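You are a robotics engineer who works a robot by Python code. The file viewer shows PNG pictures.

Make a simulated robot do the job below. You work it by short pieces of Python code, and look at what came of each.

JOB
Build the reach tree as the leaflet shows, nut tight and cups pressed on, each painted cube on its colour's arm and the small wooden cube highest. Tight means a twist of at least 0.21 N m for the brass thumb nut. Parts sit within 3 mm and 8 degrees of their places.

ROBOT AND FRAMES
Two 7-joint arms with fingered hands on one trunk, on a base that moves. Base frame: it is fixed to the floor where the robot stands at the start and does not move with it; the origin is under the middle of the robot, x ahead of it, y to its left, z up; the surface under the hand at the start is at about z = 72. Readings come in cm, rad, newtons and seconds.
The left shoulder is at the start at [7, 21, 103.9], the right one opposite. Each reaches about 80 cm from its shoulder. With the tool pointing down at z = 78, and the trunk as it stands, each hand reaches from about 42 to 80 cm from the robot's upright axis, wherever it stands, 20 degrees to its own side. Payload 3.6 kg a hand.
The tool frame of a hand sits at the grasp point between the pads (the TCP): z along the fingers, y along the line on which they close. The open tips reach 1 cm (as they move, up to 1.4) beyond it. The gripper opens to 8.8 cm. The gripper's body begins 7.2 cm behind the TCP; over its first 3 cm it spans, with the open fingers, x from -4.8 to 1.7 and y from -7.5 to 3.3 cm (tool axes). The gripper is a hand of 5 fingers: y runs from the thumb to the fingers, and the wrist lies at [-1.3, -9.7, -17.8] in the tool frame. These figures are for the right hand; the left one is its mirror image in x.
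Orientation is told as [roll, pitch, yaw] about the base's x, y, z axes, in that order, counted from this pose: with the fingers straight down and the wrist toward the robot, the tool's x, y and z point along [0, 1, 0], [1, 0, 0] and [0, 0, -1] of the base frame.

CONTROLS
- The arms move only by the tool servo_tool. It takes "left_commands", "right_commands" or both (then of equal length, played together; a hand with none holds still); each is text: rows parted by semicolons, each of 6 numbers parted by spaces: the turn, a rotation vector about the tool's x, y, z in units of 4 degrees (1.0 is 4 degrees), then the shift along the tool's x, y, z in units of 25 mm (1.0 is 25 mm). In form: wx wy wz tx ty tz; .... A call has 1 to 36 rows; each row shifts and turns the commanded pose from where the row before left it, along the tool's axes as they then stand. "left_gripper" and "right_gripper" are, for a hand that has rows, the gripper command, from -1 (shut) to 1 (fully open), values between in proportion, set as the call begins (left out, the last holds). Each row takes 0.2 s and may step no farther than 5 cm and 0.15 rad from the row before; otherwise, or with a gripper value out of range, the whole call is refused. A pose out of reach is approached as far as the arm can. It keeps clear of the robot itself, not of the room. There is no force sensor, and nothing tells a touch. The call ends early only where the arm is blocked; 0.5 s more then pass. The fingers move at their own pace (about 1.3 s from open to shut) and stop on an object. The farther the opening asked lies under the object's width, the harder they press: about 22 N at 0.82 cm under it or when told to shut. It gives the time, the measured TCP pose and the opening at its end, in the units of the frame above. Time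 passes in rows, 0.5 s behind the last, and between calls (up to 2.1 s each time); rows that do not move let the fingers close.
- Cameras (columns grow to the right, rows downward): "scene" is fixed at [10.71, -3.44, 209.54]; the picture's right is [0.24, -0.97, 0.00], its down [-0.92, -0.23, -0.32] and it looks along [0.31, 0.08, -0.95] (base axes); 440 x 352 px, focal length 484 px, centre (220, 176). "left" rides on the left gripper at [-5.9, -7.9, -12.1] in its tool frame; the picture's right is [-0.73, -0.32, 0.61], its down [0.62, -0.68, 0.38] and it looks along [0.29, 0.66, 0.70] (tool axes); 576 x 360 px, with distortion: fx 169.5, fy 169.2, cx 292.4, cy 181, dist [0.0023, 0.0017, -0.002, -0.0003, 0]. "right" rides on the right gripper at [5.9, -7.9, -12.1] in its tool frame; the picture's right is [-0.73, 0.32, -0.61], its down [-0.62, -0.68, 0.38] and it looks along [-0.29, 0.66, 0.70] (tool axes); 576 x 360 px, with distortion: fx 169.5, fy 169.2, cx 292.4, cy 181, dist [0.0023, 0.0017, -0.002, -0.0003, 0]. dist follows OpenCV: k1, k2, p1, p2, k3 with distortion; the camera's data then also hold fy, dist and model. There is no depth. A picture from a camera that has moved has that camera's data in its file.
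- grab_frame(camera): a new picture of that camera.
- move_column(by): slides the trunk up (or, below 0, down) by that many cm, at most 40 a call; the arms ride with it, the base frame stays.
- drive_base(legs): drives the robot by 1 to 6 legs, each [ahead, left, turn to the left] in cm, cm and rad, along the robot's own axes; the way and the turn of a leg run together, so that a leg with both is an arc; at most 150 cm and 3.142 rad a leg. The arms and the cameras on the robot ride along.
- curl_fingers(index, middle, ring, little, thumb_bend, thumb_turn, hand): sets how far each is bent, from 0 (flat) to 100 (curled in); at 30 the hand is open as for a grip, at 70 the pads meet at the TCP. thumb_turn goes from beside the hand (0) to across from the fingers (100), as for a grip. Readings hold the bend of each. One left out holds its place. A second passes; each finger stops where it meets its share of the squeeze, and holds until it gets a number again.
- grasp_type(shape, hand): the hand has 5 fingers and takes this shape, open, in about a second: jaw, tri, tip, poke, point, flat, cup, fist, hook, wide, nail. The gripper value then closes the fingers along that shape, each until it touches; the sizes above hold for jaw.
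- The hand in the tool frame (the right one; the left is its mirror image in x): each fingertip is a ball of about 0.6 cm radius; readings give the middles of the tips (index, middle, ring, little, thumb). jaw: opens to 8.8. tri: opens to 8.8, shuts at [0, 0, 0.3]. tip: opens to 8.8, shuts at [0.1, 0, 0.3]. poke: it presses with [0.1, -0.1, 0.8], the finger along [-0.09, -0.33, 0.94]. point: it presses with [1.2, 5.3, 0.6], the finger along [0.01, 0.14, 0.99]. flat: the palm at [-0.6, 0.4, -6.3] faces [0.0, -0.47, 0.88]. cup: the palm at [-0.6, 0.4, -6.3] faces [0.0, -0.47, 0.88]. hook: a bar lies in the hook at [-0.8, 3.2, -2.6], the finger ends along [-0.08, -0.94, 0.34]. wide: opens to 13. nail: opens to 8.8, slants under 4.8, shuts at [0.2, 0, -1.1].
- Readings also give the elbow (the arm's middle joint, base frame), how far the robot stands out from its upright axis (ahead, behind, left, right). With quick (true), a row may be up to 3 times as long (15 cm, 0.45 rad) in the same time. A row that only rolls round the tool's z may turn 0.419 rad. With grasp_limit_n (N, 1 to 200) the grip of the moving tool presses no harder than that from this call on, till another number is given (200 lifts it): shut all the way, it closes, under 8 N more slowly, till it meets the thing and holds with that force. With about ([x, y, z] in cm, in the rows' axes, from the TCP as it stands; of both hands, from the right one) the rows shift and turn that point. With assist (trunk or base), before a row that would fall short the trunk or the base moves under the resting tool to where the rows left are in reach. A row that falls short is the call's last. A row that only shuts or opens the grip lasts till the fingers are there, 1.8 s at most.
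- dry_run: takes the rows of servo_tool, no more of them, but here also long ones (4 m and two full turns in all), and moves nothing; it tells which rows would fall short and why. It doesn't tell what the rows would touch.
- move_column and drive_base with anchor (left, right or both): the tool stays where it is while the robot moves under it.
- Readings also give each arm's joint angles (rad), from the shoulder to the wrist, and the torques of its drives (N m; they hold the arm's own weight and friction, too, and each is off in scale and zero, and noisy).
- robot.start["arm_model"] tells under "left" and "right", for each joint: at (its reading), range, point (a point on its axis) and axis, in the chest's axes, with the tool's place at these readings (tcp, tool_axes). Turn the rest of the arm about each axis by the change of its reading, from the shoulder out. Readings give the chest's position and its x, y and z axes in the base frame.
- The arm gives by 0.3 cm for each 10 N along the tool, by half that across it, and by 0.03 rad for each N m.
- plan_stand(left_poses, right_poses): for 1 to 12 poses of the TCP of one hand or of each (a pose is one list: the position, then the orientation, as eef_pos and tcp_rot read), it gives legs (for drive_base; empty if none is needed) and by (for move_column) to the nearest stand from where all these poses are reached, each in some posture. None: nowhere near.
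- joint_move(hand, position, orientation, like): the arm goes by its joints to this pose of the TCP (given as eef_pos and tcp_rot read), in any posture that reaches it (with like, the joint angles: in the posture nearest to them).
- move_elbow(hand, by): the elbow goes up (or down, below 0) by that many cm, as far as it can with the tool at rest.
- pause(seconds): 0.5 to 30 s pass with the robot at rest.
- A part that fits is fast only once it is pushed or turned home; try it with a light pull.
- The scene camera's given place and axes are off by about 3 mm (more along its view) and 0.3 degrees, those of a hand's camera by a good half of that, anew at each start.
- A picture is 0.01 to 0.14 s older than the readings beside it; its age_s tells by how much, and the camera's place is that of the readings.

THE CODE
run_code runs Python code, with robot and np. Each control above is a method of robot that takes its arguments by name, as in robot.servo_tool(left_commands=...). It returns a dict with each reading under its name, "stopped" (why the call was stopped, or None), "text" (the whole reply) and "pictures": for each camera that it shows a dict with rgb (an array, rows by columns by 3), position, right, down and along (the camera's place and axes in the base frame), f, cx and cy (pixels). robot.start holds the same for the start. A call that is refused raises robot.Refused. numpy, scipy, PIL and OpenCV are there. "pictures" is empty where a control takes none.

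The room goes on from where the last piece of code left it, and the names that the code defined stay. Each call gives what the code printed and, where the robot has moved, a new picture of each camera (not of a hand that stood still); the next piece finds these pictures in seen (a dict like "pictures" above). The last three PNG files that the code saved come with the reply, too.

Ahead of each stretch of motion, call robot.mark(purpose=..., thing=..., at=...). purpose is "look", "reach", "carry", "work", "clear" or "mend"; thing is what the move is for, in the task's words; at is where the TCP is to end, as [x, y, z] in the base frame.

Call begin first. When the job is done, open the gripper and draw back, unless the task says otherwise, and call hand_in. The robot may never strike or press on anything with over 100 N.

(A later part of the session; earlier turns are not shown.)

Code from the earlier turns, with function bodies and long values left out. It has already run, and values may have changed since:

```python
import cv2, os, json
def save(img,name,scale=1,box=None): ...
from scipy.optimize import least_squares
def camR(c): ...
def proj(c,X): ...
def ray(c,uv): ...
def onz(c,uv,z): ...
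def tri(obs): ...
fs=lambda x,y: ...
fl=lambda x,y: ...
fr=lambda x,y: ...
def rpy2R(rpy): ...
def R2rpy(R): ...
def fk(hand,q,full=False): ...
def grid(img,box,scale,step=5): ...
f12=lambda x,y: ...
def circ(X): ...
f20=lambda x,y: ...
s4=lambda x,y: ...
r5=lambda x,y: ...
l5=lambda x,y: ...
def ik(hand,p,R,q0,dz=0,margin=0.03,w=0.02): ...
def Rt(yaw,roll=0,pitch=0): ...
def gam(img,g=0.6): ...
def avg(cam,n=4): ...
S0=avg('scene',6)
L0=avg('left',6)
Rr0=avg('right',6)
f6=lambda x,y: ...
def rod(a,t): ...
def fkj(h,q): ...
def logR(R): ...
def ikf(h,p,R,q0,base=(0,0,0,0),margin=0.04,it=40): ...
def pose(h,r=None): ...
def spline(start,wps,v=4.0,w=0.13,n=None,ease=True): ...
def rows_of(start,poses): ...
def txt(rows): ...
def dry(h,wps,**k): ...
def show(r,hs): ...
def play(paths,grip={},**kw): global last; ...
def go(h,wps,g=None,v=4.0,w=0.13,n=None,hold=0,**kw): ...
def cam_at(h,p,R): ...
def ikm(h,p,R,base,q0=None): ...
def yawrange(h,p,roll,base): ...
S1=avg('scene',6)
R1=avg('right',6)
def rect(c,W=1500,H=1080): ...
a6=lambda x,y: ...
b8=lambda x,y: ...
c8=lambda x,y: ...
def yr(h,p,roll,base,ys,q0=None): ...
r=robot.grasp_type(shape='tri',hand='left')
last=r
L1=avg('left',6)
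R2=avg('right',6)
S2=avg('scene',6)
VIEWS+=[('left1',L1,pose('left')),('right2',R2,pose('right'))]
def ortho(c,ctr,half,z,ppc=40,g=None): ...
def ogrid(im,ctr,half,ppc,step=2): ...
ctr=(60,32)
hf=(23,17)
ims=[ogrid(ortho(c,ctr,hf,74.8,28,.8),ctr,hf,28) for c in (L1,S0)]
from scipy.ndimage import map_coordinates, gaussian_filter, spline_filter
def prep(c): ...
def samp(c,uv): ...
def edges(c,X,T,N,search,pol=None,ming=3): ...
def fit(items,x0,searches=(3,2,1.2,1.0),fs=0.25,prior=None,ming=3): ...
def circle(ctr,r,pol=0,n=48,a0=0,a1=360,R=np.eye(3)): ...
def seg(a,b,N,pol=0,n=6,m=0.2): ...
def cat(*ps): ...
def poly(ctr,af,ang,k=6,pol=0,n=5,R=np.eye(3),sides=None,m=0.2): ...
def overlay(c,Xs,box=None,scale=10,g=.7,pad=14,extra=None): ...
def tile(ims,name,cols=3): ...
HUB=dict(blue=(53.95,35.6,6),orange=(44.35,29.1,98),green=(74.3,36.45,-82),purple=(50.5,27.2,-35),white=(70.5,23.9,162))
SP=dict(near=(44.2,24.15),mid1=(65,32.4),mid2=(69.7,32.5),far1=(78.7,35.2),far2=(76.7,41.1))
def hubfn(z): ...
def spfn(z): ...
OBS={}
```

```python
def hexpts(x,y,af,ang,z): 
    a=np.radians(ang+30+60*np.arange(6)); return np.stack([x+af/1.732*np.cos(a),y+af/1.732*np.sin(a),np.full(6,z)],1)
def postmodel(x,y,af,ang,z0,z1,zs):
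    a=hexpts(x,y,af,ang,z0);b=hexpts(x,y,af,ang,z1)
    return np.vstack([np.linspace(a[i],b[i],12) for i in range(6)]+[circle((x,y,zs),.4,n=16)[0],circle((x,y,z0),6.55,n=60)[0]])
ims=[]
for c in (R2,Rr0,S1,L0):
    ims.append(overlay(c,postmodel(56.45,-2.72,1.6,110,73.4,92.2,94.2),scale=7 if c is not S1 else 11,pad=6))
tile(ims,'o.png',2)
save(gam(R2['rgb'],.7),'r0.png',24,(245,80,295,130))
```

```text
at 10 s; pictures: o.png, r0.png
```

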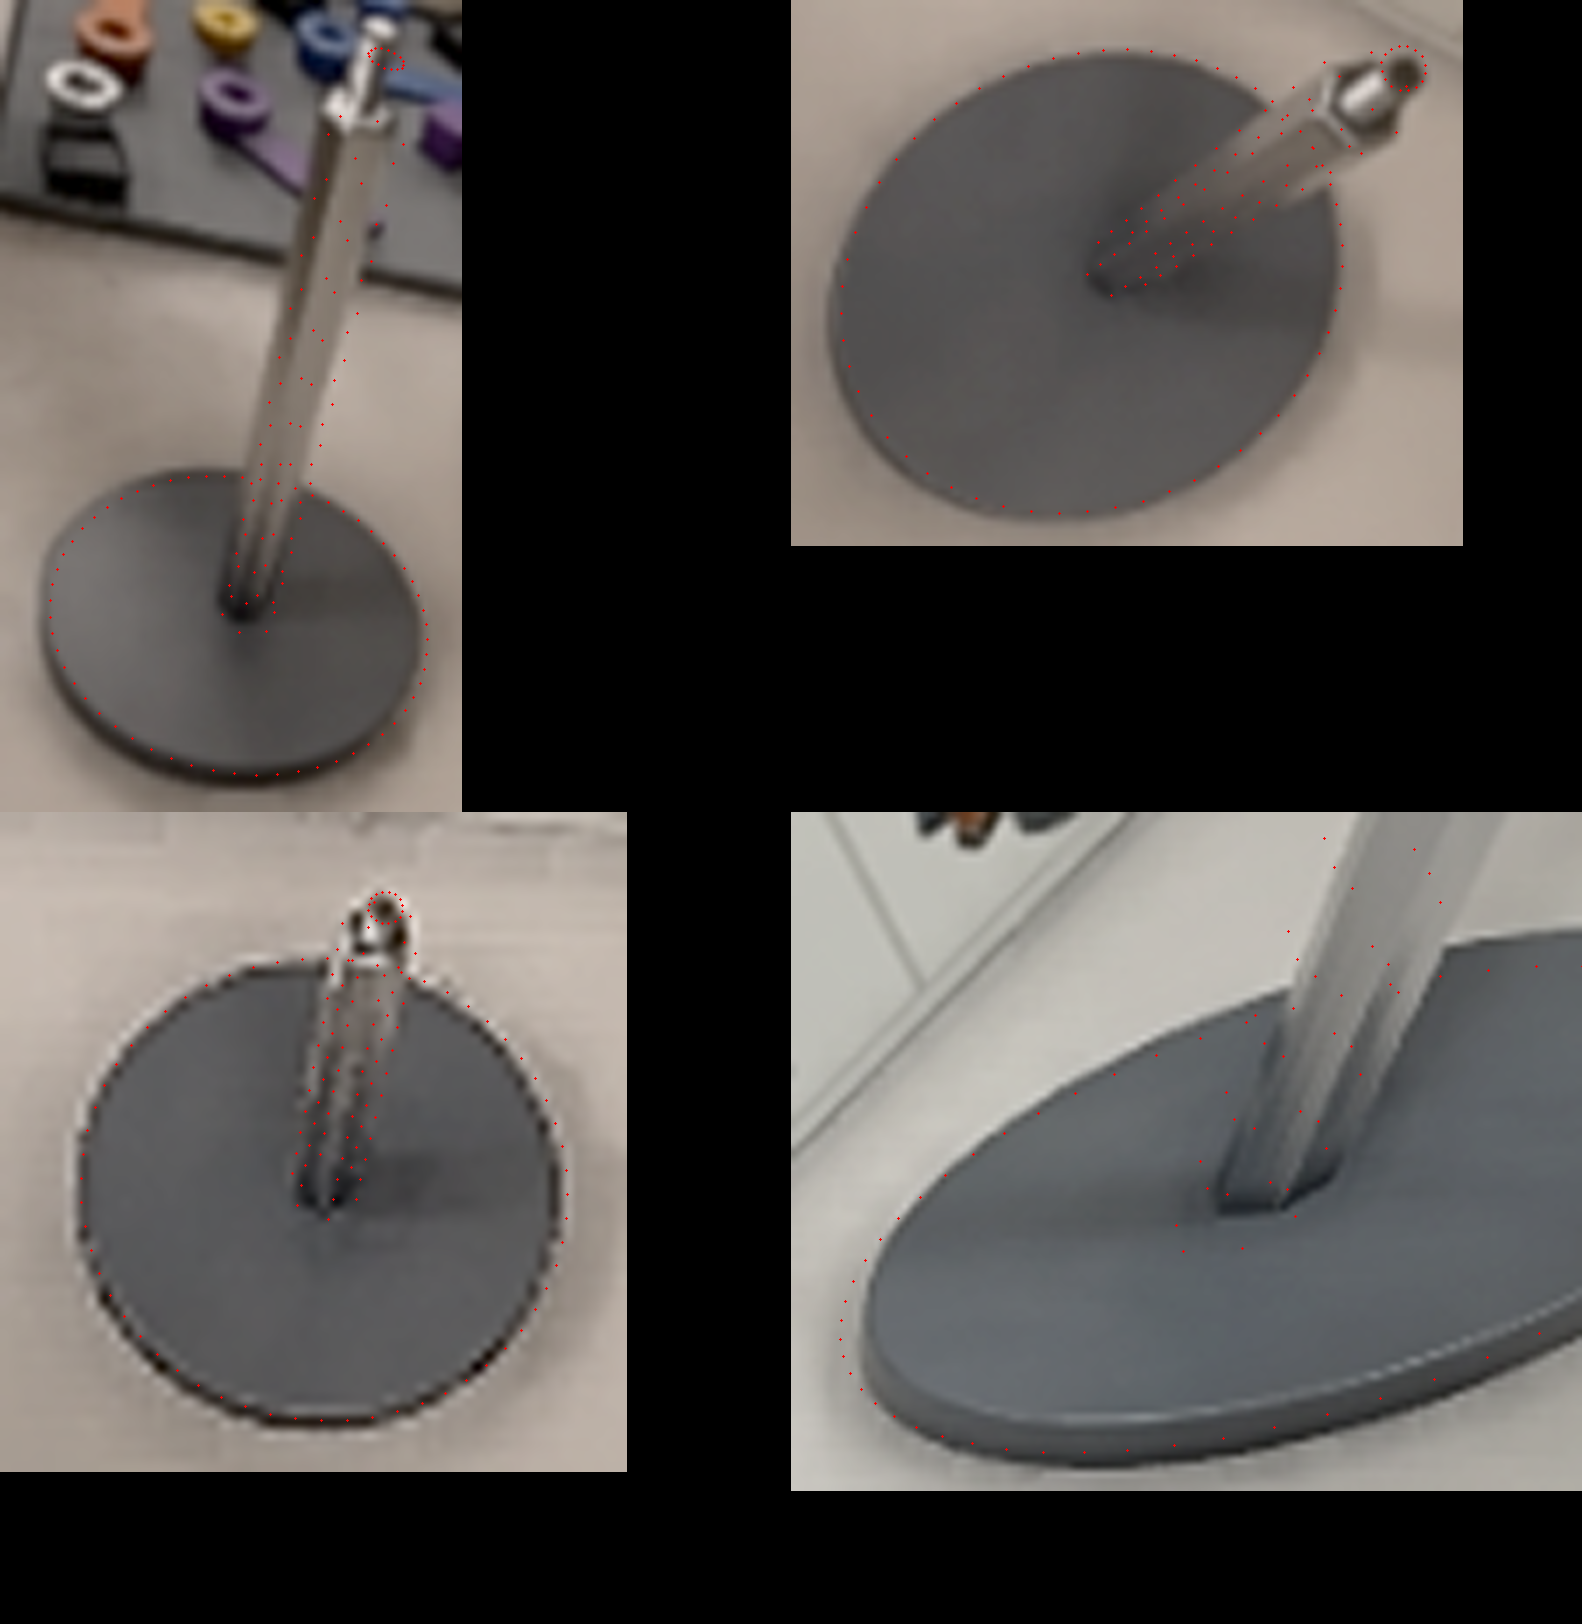

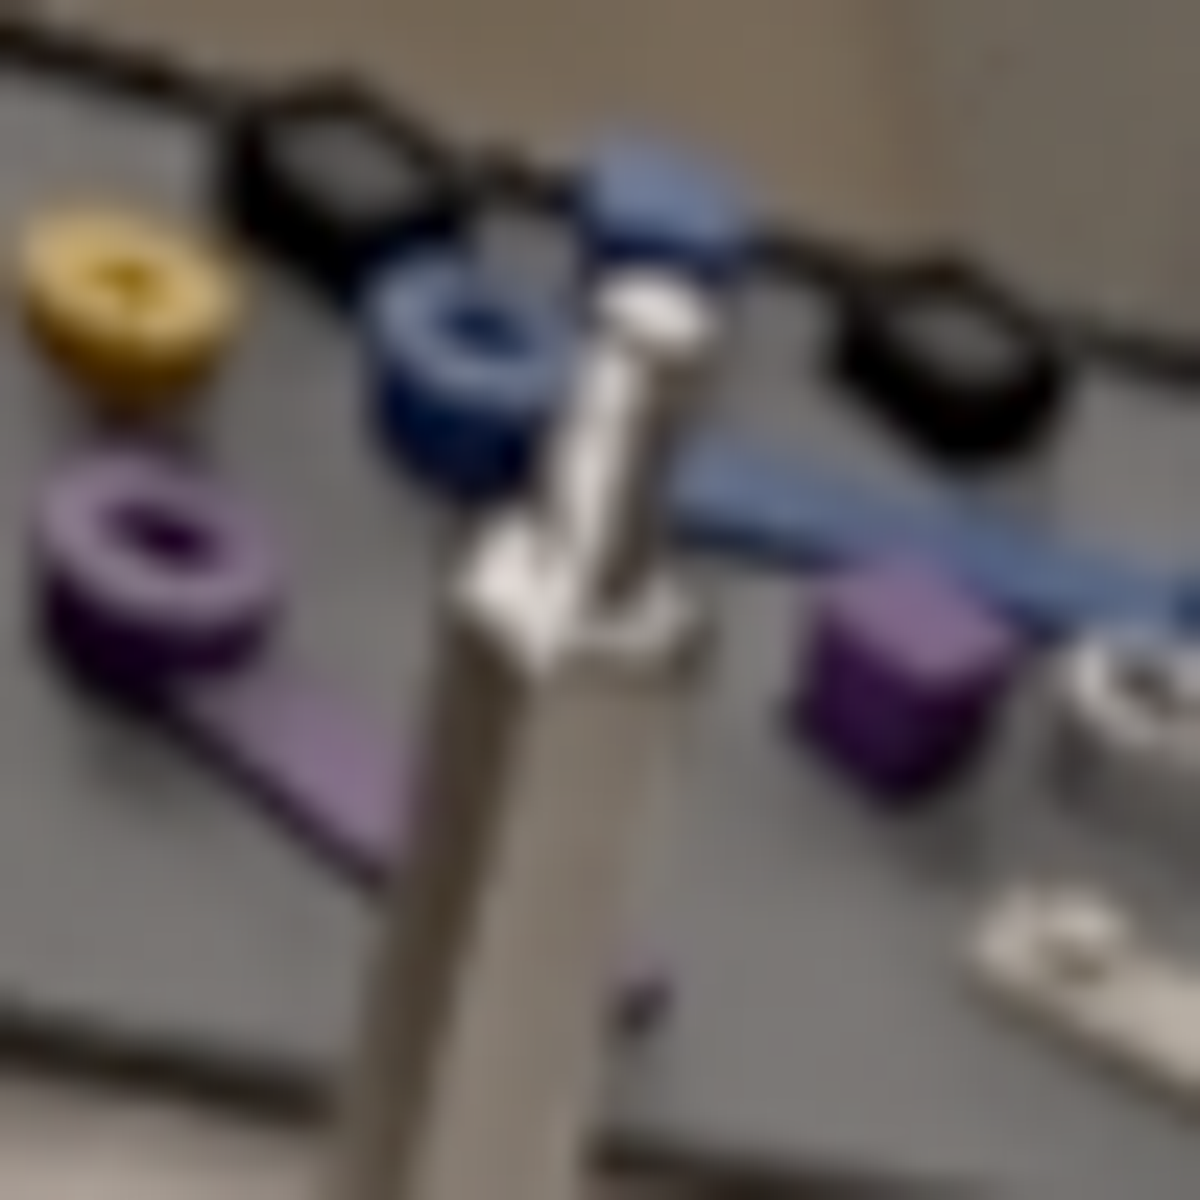

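```python
def chroma(c):
    d={k:v for k,v in c.items() if k!='_f'}; im=c['rgb'].astype(float); im=im-im.mean(2,keepdims=True); d['rgb']=im*1.5+128; return d
def facing(c,ctr,half=60):
    d=c['position']-ctr; a=np.degrees(np.arctan2(d[1],d[0])); return a-half,a+half
ims=[]
for vn,c,ks in [('left0',L0,['green','blue','purple']),('right0',Rr0,['green','white']),('right2',R2,['blue','purple','orange'])]:
    for k in ks:
        x,y,a=HUB[k]
        f=fit([(c,lambda p:cat(circle((p[0],p[1],74.8),1.69),poly((p[0],p[1],74.8),1.68,a,pol=1)))],[x,y],(2,1.5,1)); x,y=f[0]
        a0,a1=facing(c,np.array([x,y,74]),50)
        f2=fit([(c,lambda p:circle((x,y,p[0]),1.69,0,20,a0,a1))],[72.9],(1.5,1,1)); print(vn,k,f[0],f2[:3])
        ims.append(overlay(c,np.vstack([circle((x,y,74.8),1.69)[0],circle((x,y,f2[0][0]),1.69,0,20,a0,a1)[0]]),scale=12,pad=8))
        OBS[vn,k]=proj(c,[x,y,74.8])[0]
tile(ims,'o.png',4)
```

```text
left0 green [74.3  36.39] (array([72.97]), 0.02900062564277187, 20)
left0 blue [54.   35.55] (array([72.96]), 0.03612838126216443, 20)
left0 purple [50.53 27.05] (array([72.96]), 0.08765812019809859, 20)
right0 green [74.53 36.84] (array([72.91]), 0.06236969265834383, 18)
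right0 white [70.67 24.06] (array([73.1]), 0.33857350747352755, 15)
right2 blue [53.92 35.88] (array([72.86]), 0.2075643283951013, 20)
right2 purple [50.38 27.23] (array([72.9]), 0.09648836176501249, 18)
right2 orange [44.17 29.15] (array([72.94]), 0.16089196768601305, 17)
at 10 s; pictures: none, as the robot has not moved
```

```python
ims=[]
for vn,c,k in [('right0',Rr0,'mid1'),('right0',Rr0,'mid2'),('right0',Rr0,'far2'),('right2',R2,'near'),('right2',R2,'mid1'),('left0',L0,'near'),('left0',L0,'mid1'),('left1',L1,'near')]:
    x,y=SP[k]
    f=fit([(c,lambda p:cat(circle((p[0],p[1],74.6),p[2],-1)))],[x,y,1.4],(2,1.5,1)); x,y,r_=f[0]; print(vn,k,f[:3])
    a0,a1=facing(c,np.array([x,y,74]),90)
    im=overlay(c,np.vstack([circle((x,y,74.6),r_,n=20)[0]]),scale=12,pad=10,extra=circle((x,y,73.0),r_,0,10,a0,a1)[0],g=1)
    ims.append(im)
tile(ims,'o.png',4)
```

```text
right0 mid1 (array([65.27, 32.77,  1.43]), 0.11458843582122738, 48)
right0 mid2 (array([70.01, 32.84,  1.42]), 0.2230552421891856, 48)
right0 far2 (array([77.11, 41.56,  1.44]), 0.2122886507740932, 48)
right2 near (array([43.97, 24.29,  1.58]), 0.2024984292271841, 48)
right2 mid1 (array([65.31, 32.62,  1.54]), 0.200397818383578, 48)
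left0 near (array([44.13, 23.96,  1.43]), 0.08968341408243882, 48)
left0 mid1 (array([65.05, 32.38,  1.42]), 0.12327420420399907, 48)
left1 near (array([44.14, 24.09,  1.42]), 0.14728662695770833, 48)
at 10 s; pictures: none, as the robot has not moved
```

View /workdir/runs/start0/o.png

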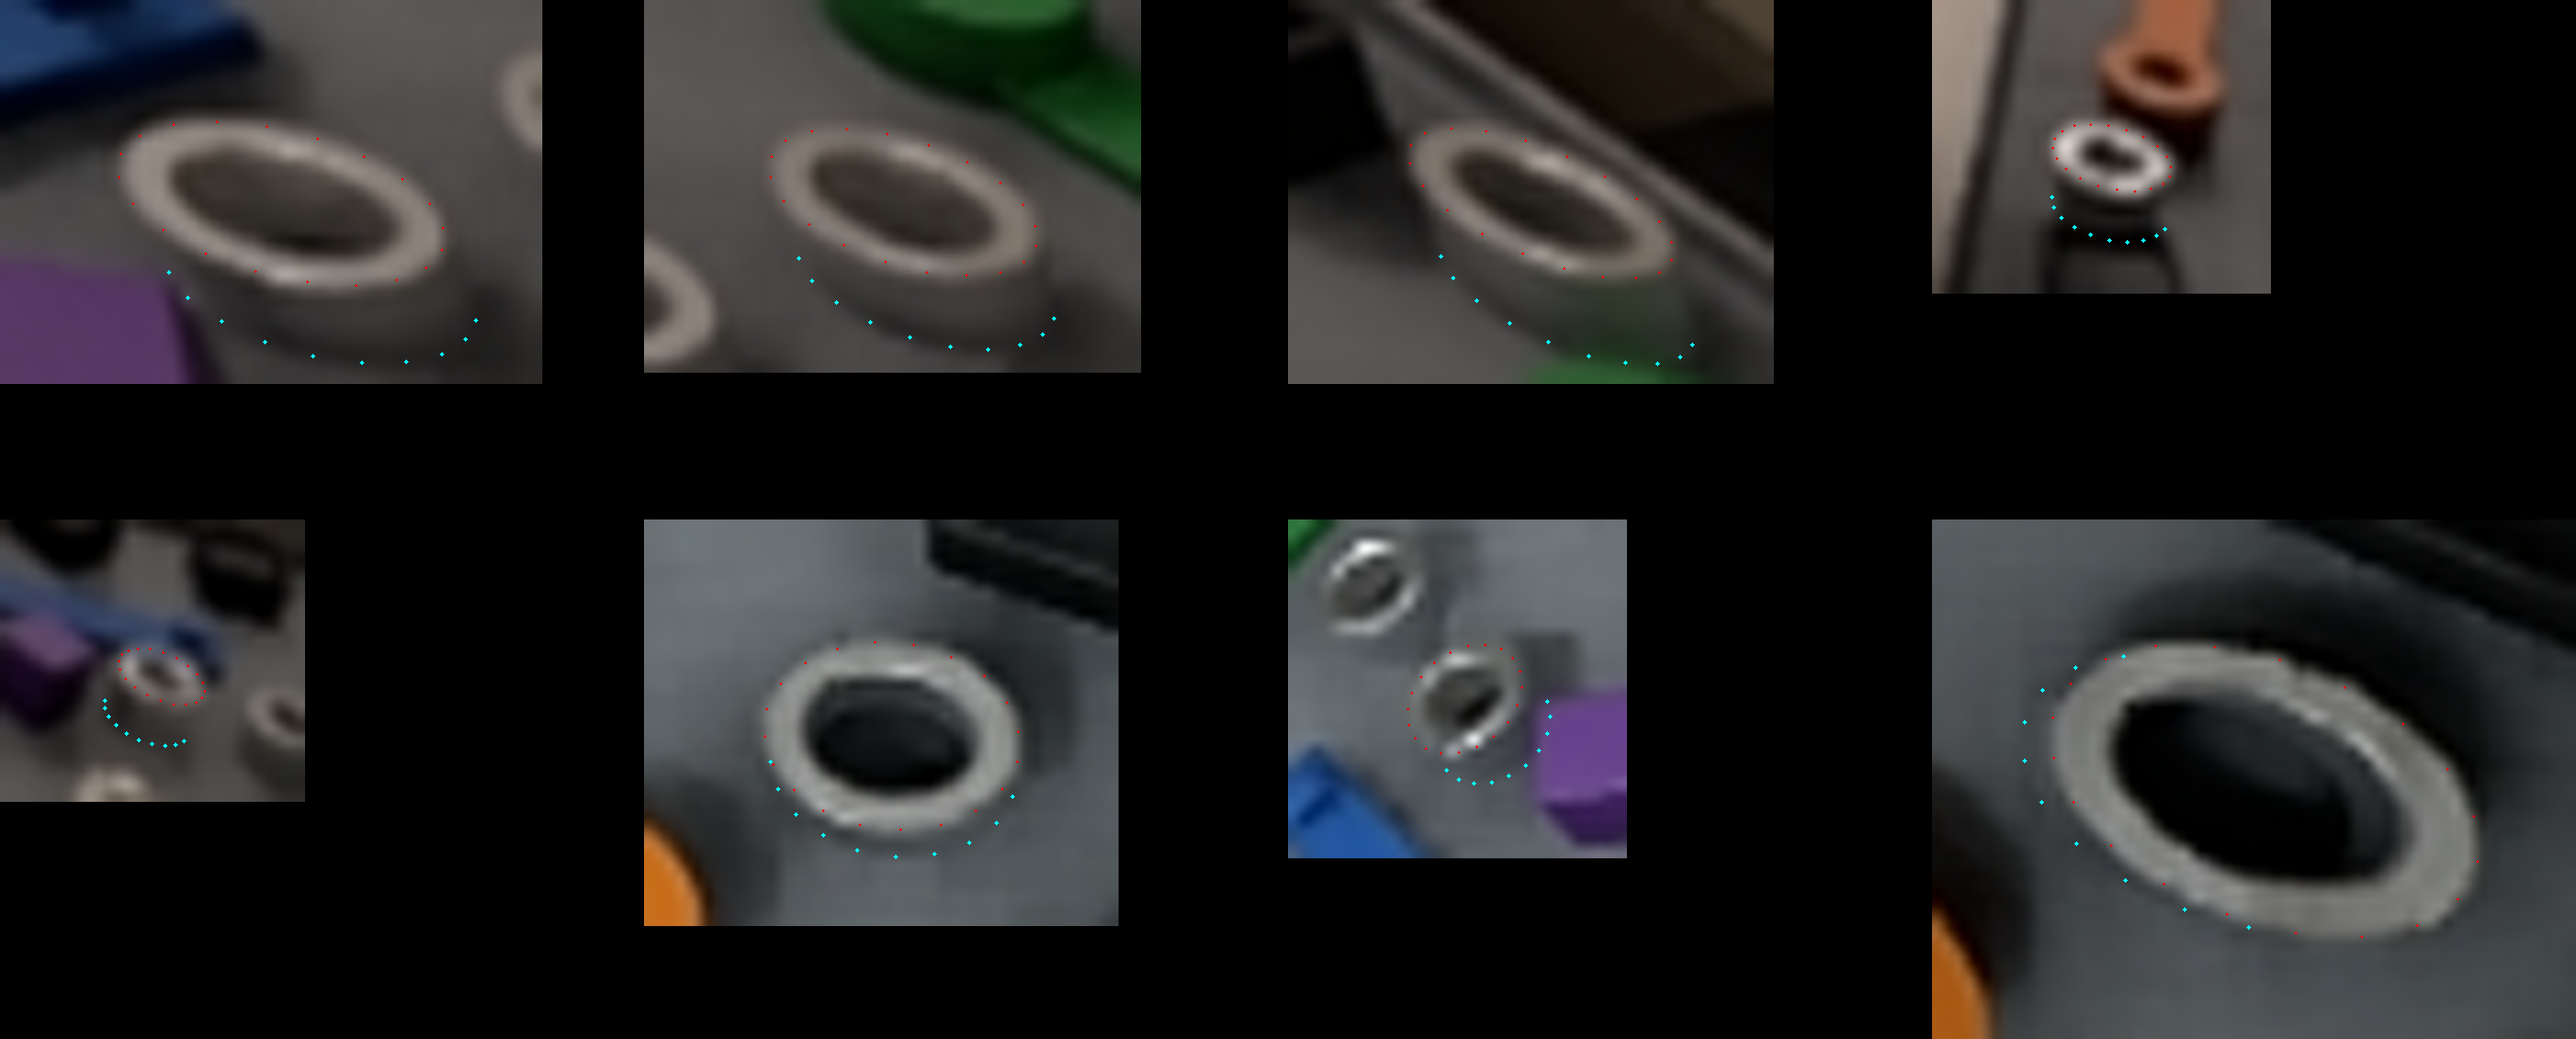

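```python
g24=lambda x,y:(245+x/24-.5,80+y/24-.5)
save(gam(S1['rgb'],.8),'s1.png',30,(245,145,275,190))
print('tip',tri([(R2,g24(655,312)),(Rr0,f20(755,255))]))
print('hex',tri([(R2,g24(578,590)),(Rr0,f20(630,335))]))
for vn,c,x0 in [('scene1',S1,(56.5,-2.6)),('right0',Rr0,(56.3,-2.65)),('right2',R2,(56.2,-2.6)),('right1',R1,(56.2,-2.6)),('left0',L0,(56.4,-2.9))]:
    a0,a1=facing(c,np.array([56.4,-2.7,73]),80)
    fn=lambda p:cat(circle((p[0],p[1],73.7),p[2],1,40,a1+20,a0+340),circle((p[0],p[1],p[3]),p[2],1,40,a0,a1))
    f=fit([(c,fn)],[*x0,6.5,72.8],(3,2,1.2,1),prior=lambda p:np.array([(p[2]-6.5)*1])); print(vn,f[:3])
```

```text
tip (array([56.12, -2.69, 94.78]), [array([-0.3,  0.1]), array([ 0.2, -0.3])])
hex (array([56.09, -2.68, 92.83]), [array([0., 0.]), array([-0.,  0.])])
scene1 (array([56.27, -2.58,  6.51, 72.74]), 0.07732193872052473, 79)
right0 (array([56.16, -2.65,  6.58, 73.19]), 0.098843607751427, 77)
right2 (array([56.1 , -2.7 ,  6.58, 72.22]), 0.08933173365777508, 79)
right1 (array([56.23, -2.68,  6.55, 72.16]), 0.08433807374973704, 77)
left0 (array([56.42, -3.3 ,  6.51, 72.2 ]), 0.09930006787960473, 55)
at 10 s; pictures: s1.png
```

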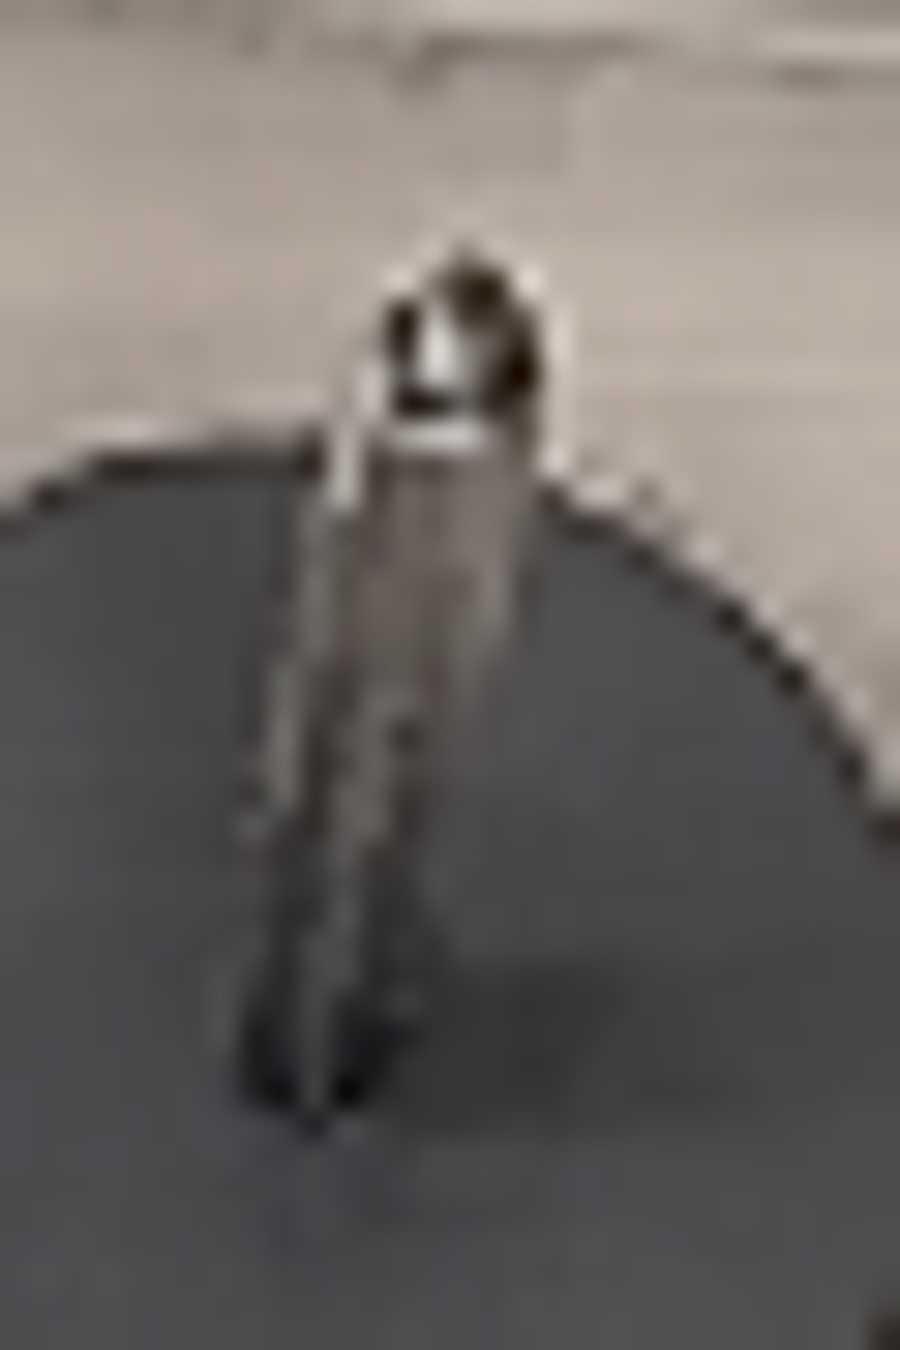

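```python
ct=cam_at('left',np.zeros(3),np.eye(3)); ct['rgb']=L1['rgb']
def planeview(c,org,eu,ev,ur,vr,ppc=60):
    u,v=np.meshgrid(np.arange(ur[0],ur[1],1/ppc),np.arange(vr[0],vr[1],1/ppc))
    X=np.array(org)+u.reshape(-1,1)*np.array(eu)+v.reshape(-1,1)*np.array(ev)
    m=proj(c,X).astype(np.float32).reshape(*u.shape,2); im=gam(cv2.remap(c['rgb'],m[...,0],m[...,1],cv2.INTER_CUBIC),.6)
    for a in range(int(ur[0]),int(ur[1])+1):
        for b in range(int(vr[0]),int(vr[1])+1):
            cv2.circle(im,(int((a-ur[0])*ppc),int((b-vr[0])*ppc)),2,(255,255,0) if a and b else (255,0,0),-1)
    return im
save(planeview(ct,(-0.7,0,0),(0,1,0),(0,0,1),(-8,8),(-12,3)),'o.png')
save(gam(L1['rgb'],.5),'l0.png',9,(180,130,350,300))
save(gam(S2['rgb'],.5),'s1.png',16,(305,110,385,170))
print(proj(ct,last['left_fingertips']))
```

```text
[[289.51 172.33]
 [281.17 180.63]
 [246.17 218.73]
 [236.4  228.74]
 [324.1  267.88]]
at 10 s; pictures: o.png, l0.png, s1.png
```

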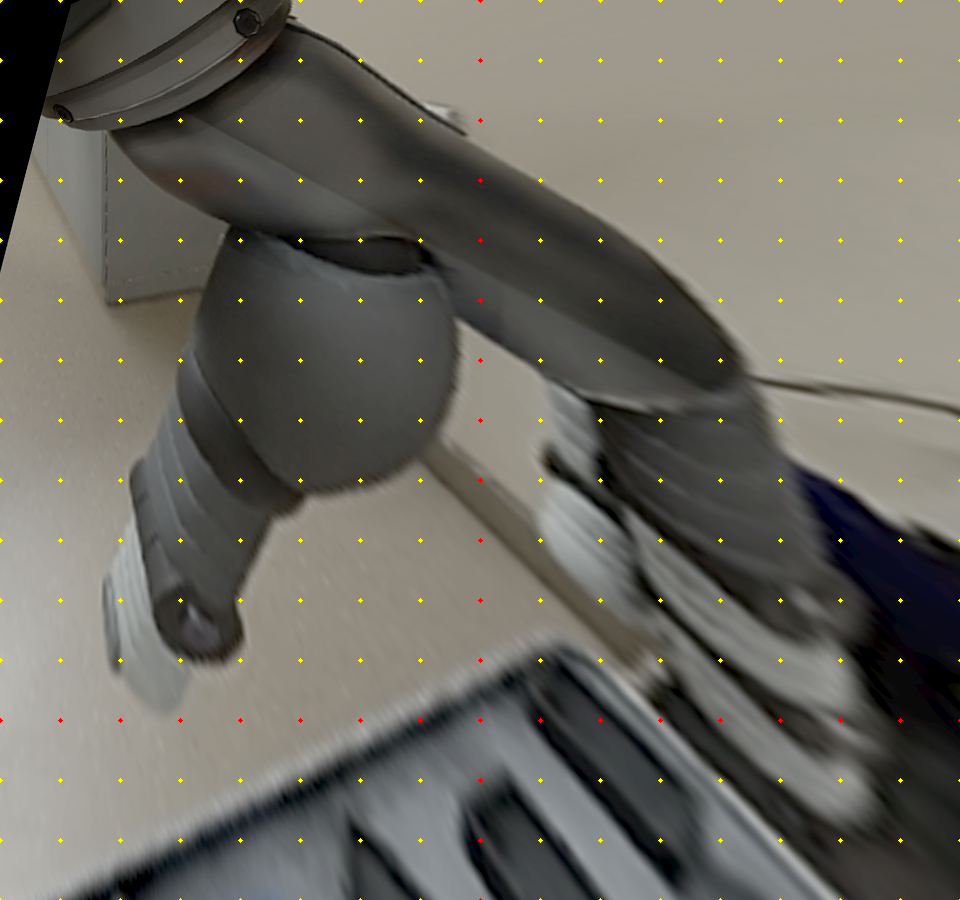

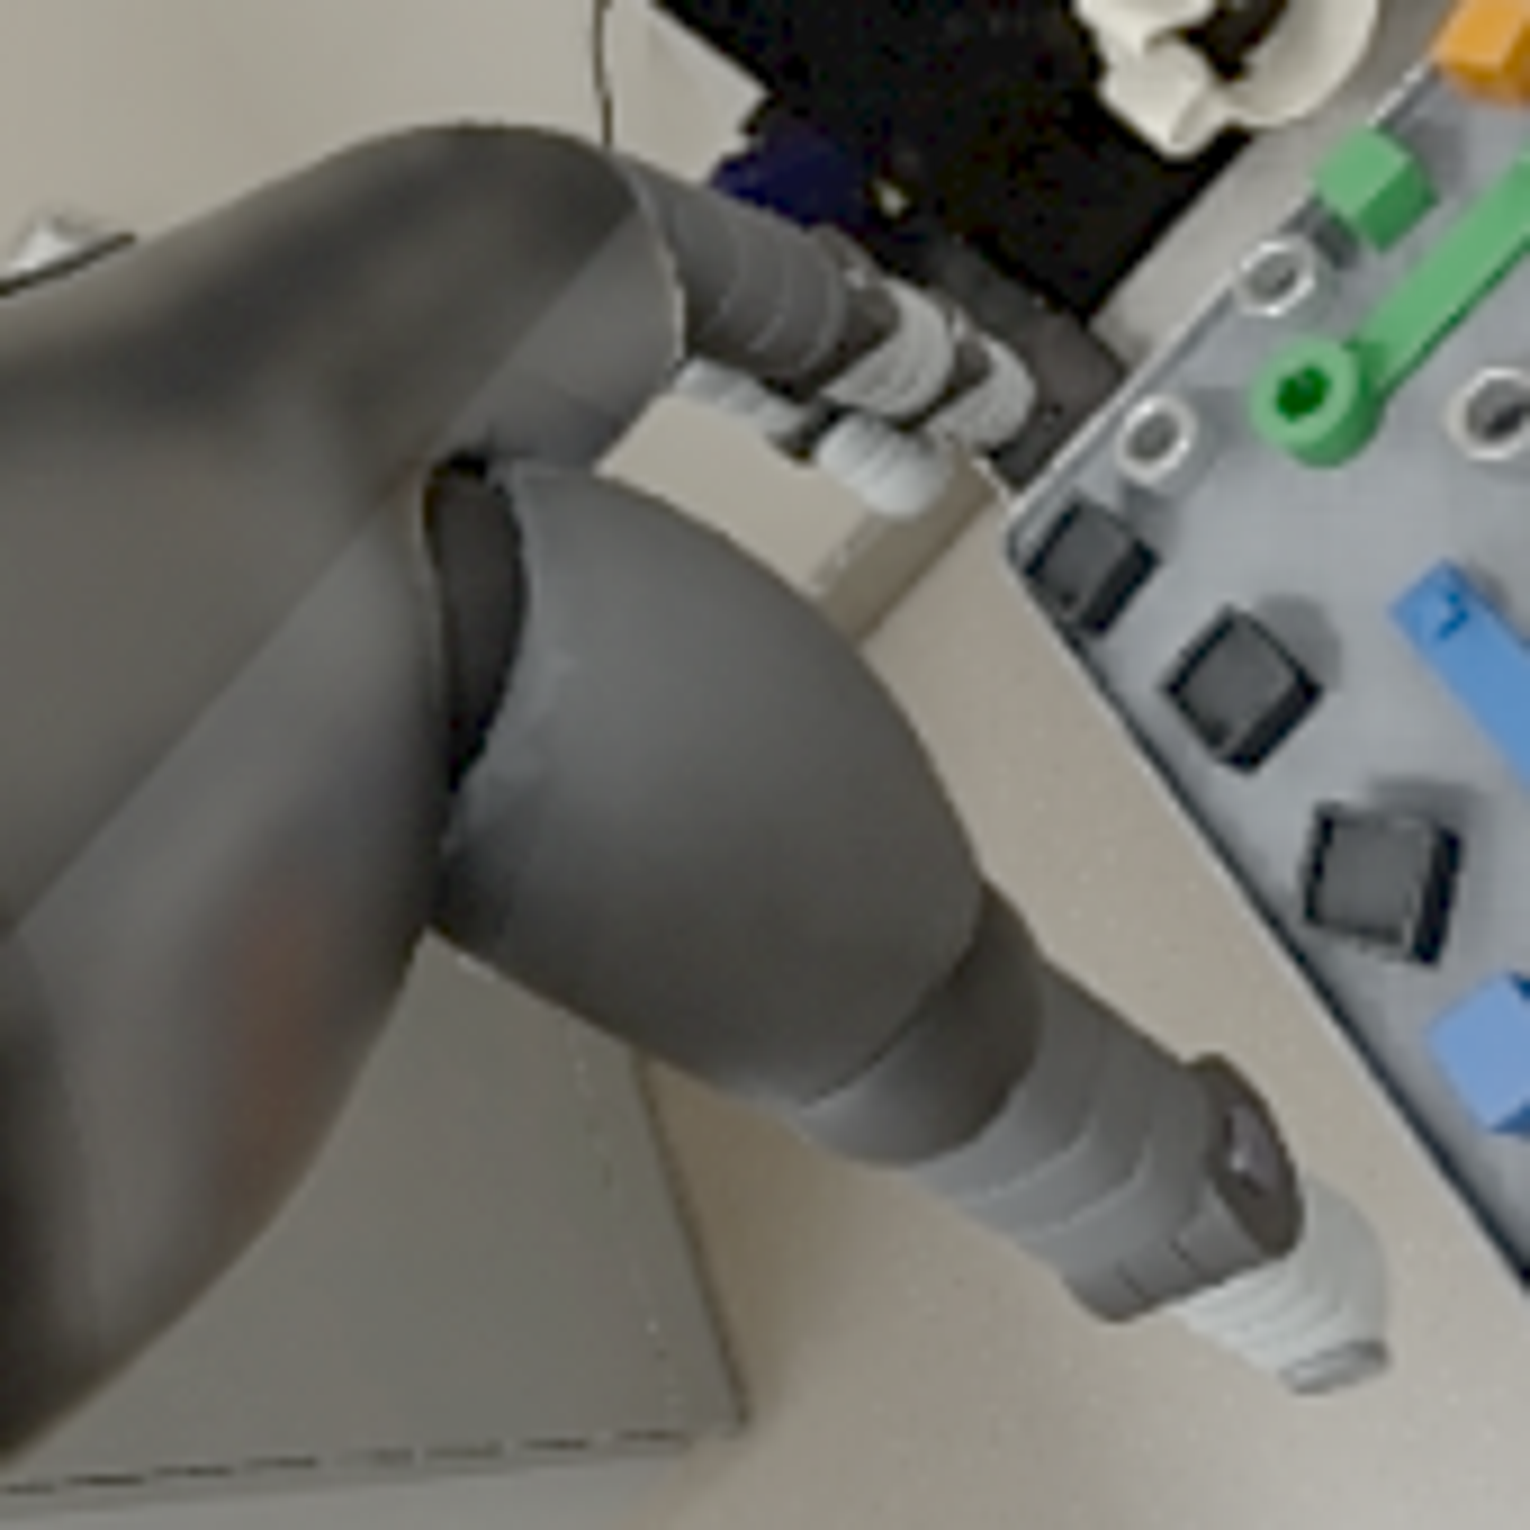

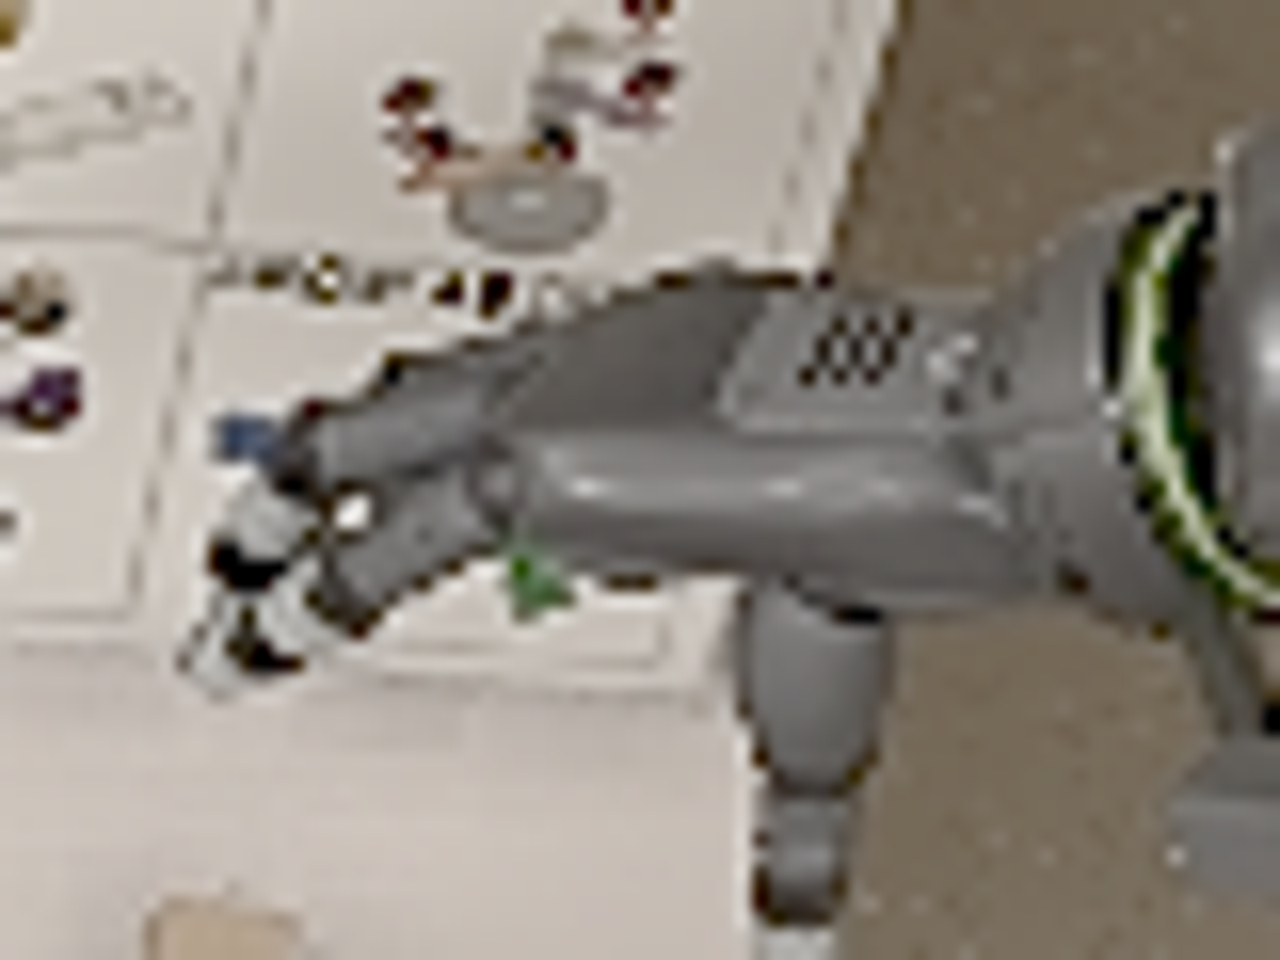

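```python
def gv(w): return float(np.clip(2*w/8.8-1,-1,1))
TILT=-31
def tcp_for(c,R,off=(0,0,0.5)): return np.array(c,float)-R@np.array(off)
R=Rt(25,TILT); p=tcp_for((69.7,32.47,78.5),R)
wps=[(p+[-1,0,4],Rt(22,-28)),(p,R)]
r=dry('left',wps)
if 'every row' in r['text']:
    robot.mark(purpose='reach',thing='first spacer',at=list(tcp_for((69.7,32.47,74),R)))
    r=go('left',wps,g=gv(4.0)); print(r['left_fingertips'],r['left_bend'],r['left_elbow'])
L2=avg('left',4); VIEWS.append(('left2',L2,pose('left')))
save(gam(L2['rgb'],.7),'l0.png',6,(200,100,440,320))
```

```text
every row is in reach
left fingertips at the last pose, as now bent (base frame): [[74.2, 34.2, 79.2], [73.8, 35.3, 78.4], [67.2, 36.2, 81.7], [66.7, 36.9, 81.4], [65.0, 30.6, 78.9]]
left pos [69.39 32.74 79.07] rpy [-30.9   0.   25. ] err [-0.2   0.04  0.14] [0.1 0.  0. ] open 3.9 q [ 0.28  0.73 -0.28  1.52  0.76 -0.81  0.8 ]
t 13.1 stopped None chest [11.27, 0.02, 115.88]
[[-0.78, 2.51, 0.24], [0.68, 2.61, 0.31], [2.14, -0.62, -4.54], [3.09, -0.67, -5.19], [0.03, -2.72, 0.3]] [52.0, 52.0, 95.0, 96.0, 52.0, 100.0] [26.89, 41.1, 94.31]
at 13 s; pictures: scene, left, l0.png
```

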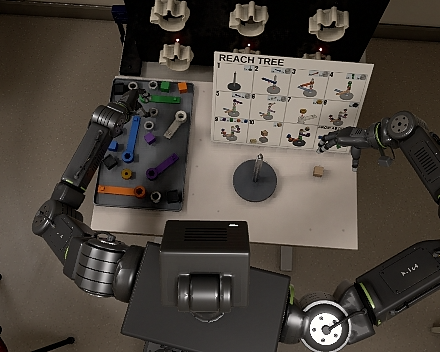

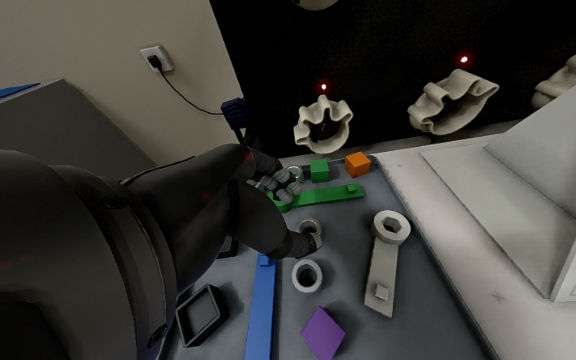

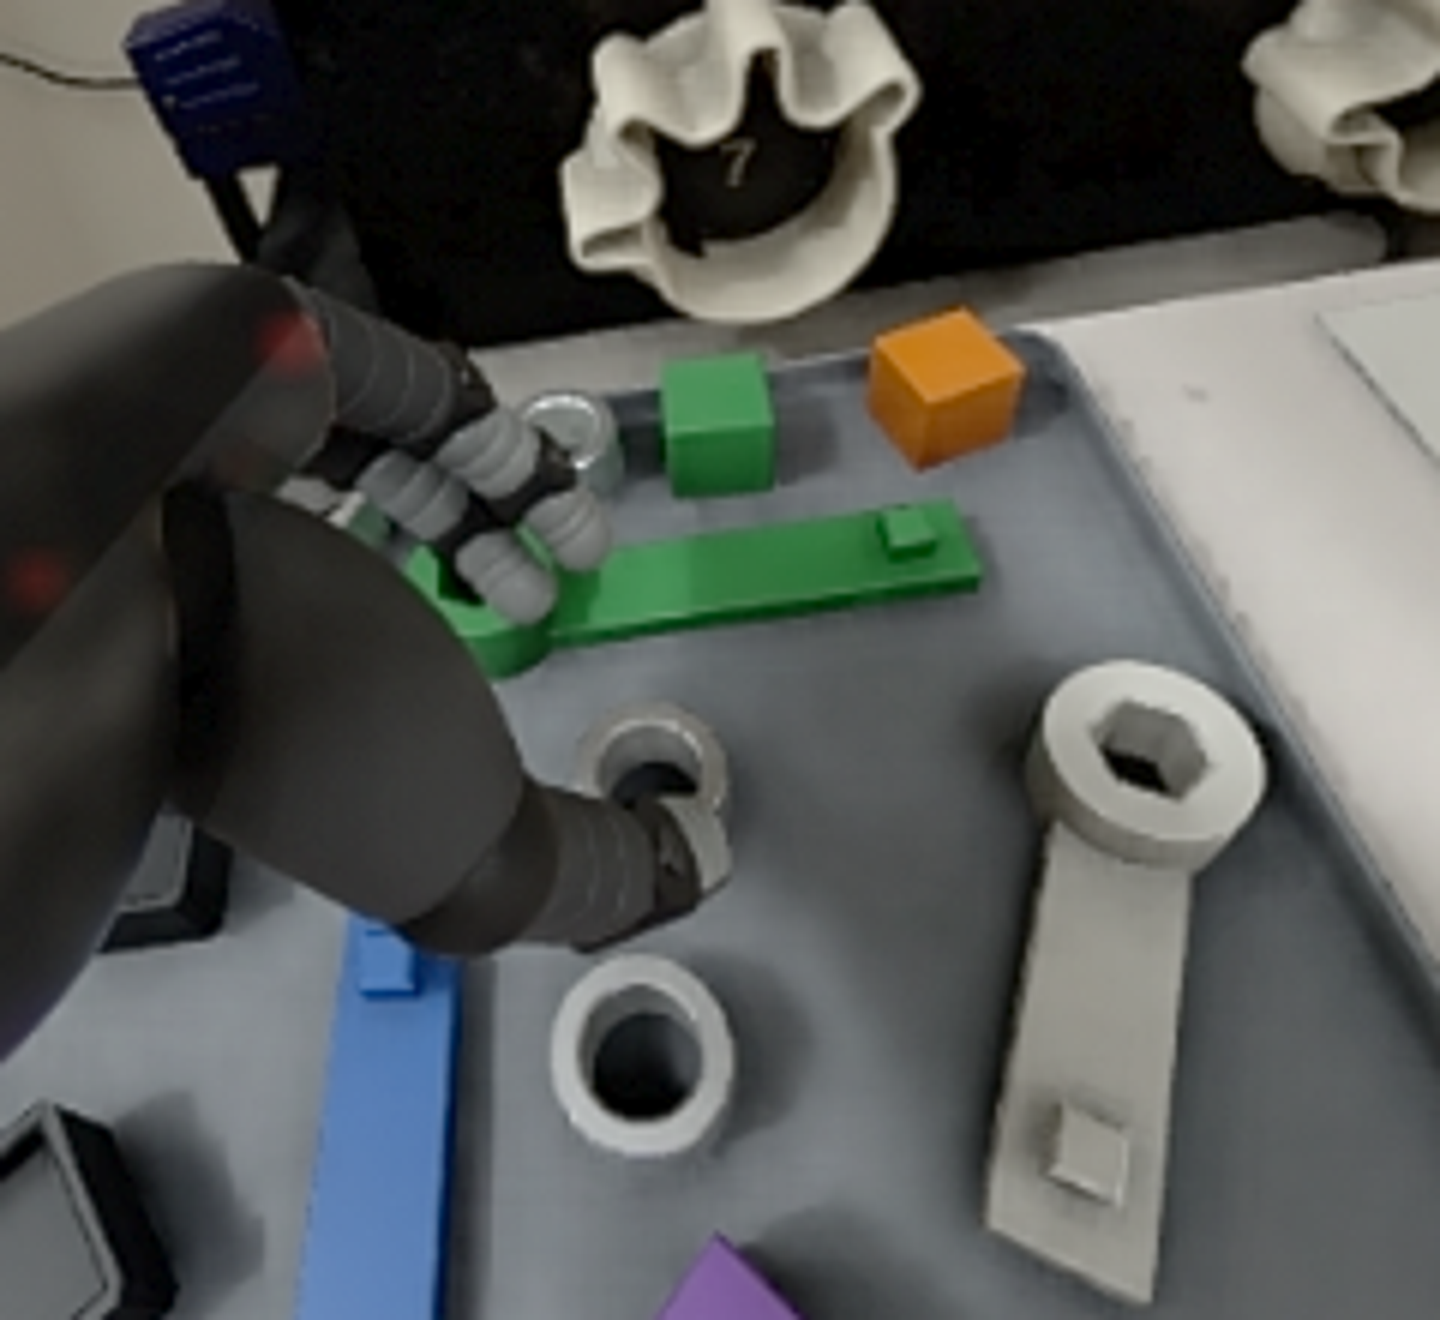

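```python
c=L2
f=fit([(c,lambda p:cat(circle((p[0],p[1],74.6),p[2],-1),circle((p[0],p[1],74.6),p[3],1)))],[65,32.4,1.4,.95],(3,2,1.2,1)); print('mid1',f[:3]); m1=f[0]
f=fit([(c,lambda p:circle((m1[0],m1[1],p[0]),p[1],1,30,-80,80))],[72.9,.95],(3,2,1.2,1),prior=lambda p:np.array([(p[1]-m1[3])*100])); print('bottom',f[:3]); zb=f[0][0]
f=fit([(c,lambda p:cat(circle((p[0],p[1],74.6),1.4,0,40,-110,110),circle((p[0],p[1],74.6),m1[3],0,40,-110,110)))],[69.7,32.47],(3,2,1.2,1)); print('mid2',f[:3]); m2=f[0]
f=fit([(c,hubfn(74.8))],[70.5,23.8,1.7,1.66,162],(3,2,1.2,1)); print('white',f[:3]); wh=f[0]
f=fit([(c,lambda p:poly((wh[0],wh[1],p[0]),wh[3],wh[4],pol=1,sides=[3]))],[72.9],(3,2,1.2,1)); print('white floor',f[:3])
f=fit([(c,lambda p:circle((wh[0],wh[1],p[0]),wh[2],0,20,60,120))],[72.9],(3,2,1.2,1)); print('white bottom',f[:3])
X=np.vstack([circle((m1[0],m1[1],74.6),m1[2])[0],circle((m1[0],m1[1],74.6),m1[3])[0],circle((m1[0],m1[1],zb),m1[3])[0],circle((*m2,74.6),1.4)[0],hubfn(74.8)(wh)[0],poly((wh[0],wh[1],72.9),wh[3],wh[4])[0]])
save(overlay(c,X,scale=12,pad=6),'o.png')
for k,(x,y,a) in HUB.items(): pass
def tri_c(key,cams,fn,x0,z):
    o=[]
    for c in cams:
        f=fit([(c,fn(z))],x0,(3,2,1.2,1)); o.append((c,proj(c,[*f[0][:2],z])[0]))
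    return tri(o)
print(tri_c('w',[L0,L1,L2],hubfn,[70.5,23.8,1.7,1.66,162],74.8))
print(tri_c('m',[L0,L1,L2],lambda z:(lambda x:circle((x[0],x[1],z),x[2],-1)),[65,32.4,1.4],74.6))
```

```text
mid1 (array([65.36, 32.4 ,  1.41,  0.98]), 0.13540524658567624, 96)
bottom (array([72.86,  0.98]), 0.08084456280151239, 30)
mid2 (array([69.51, 32.53]), 0.35994185692934977, 53)
white (array([ 70.68,  23.79,   1.69,   1.67, 164.75]), 0.15364016706382738, 77)
white floor (array([72.95]), 0.03185875471128892, 5)
white bottom (array([73.11]), 0.07174298783681152, 19)
(array([70.79, 23.67, 74.52]), [array([0. , 0.2]), array([-0.1, -0.3]), array([0.2, 0.3])])
(array([65.45, 32.43, 74.03]), [array([0.1, 0.2]), array([-0.2, -0.3]), array([0.2, 0.5])])
at 13 s; pictures: o.png
```

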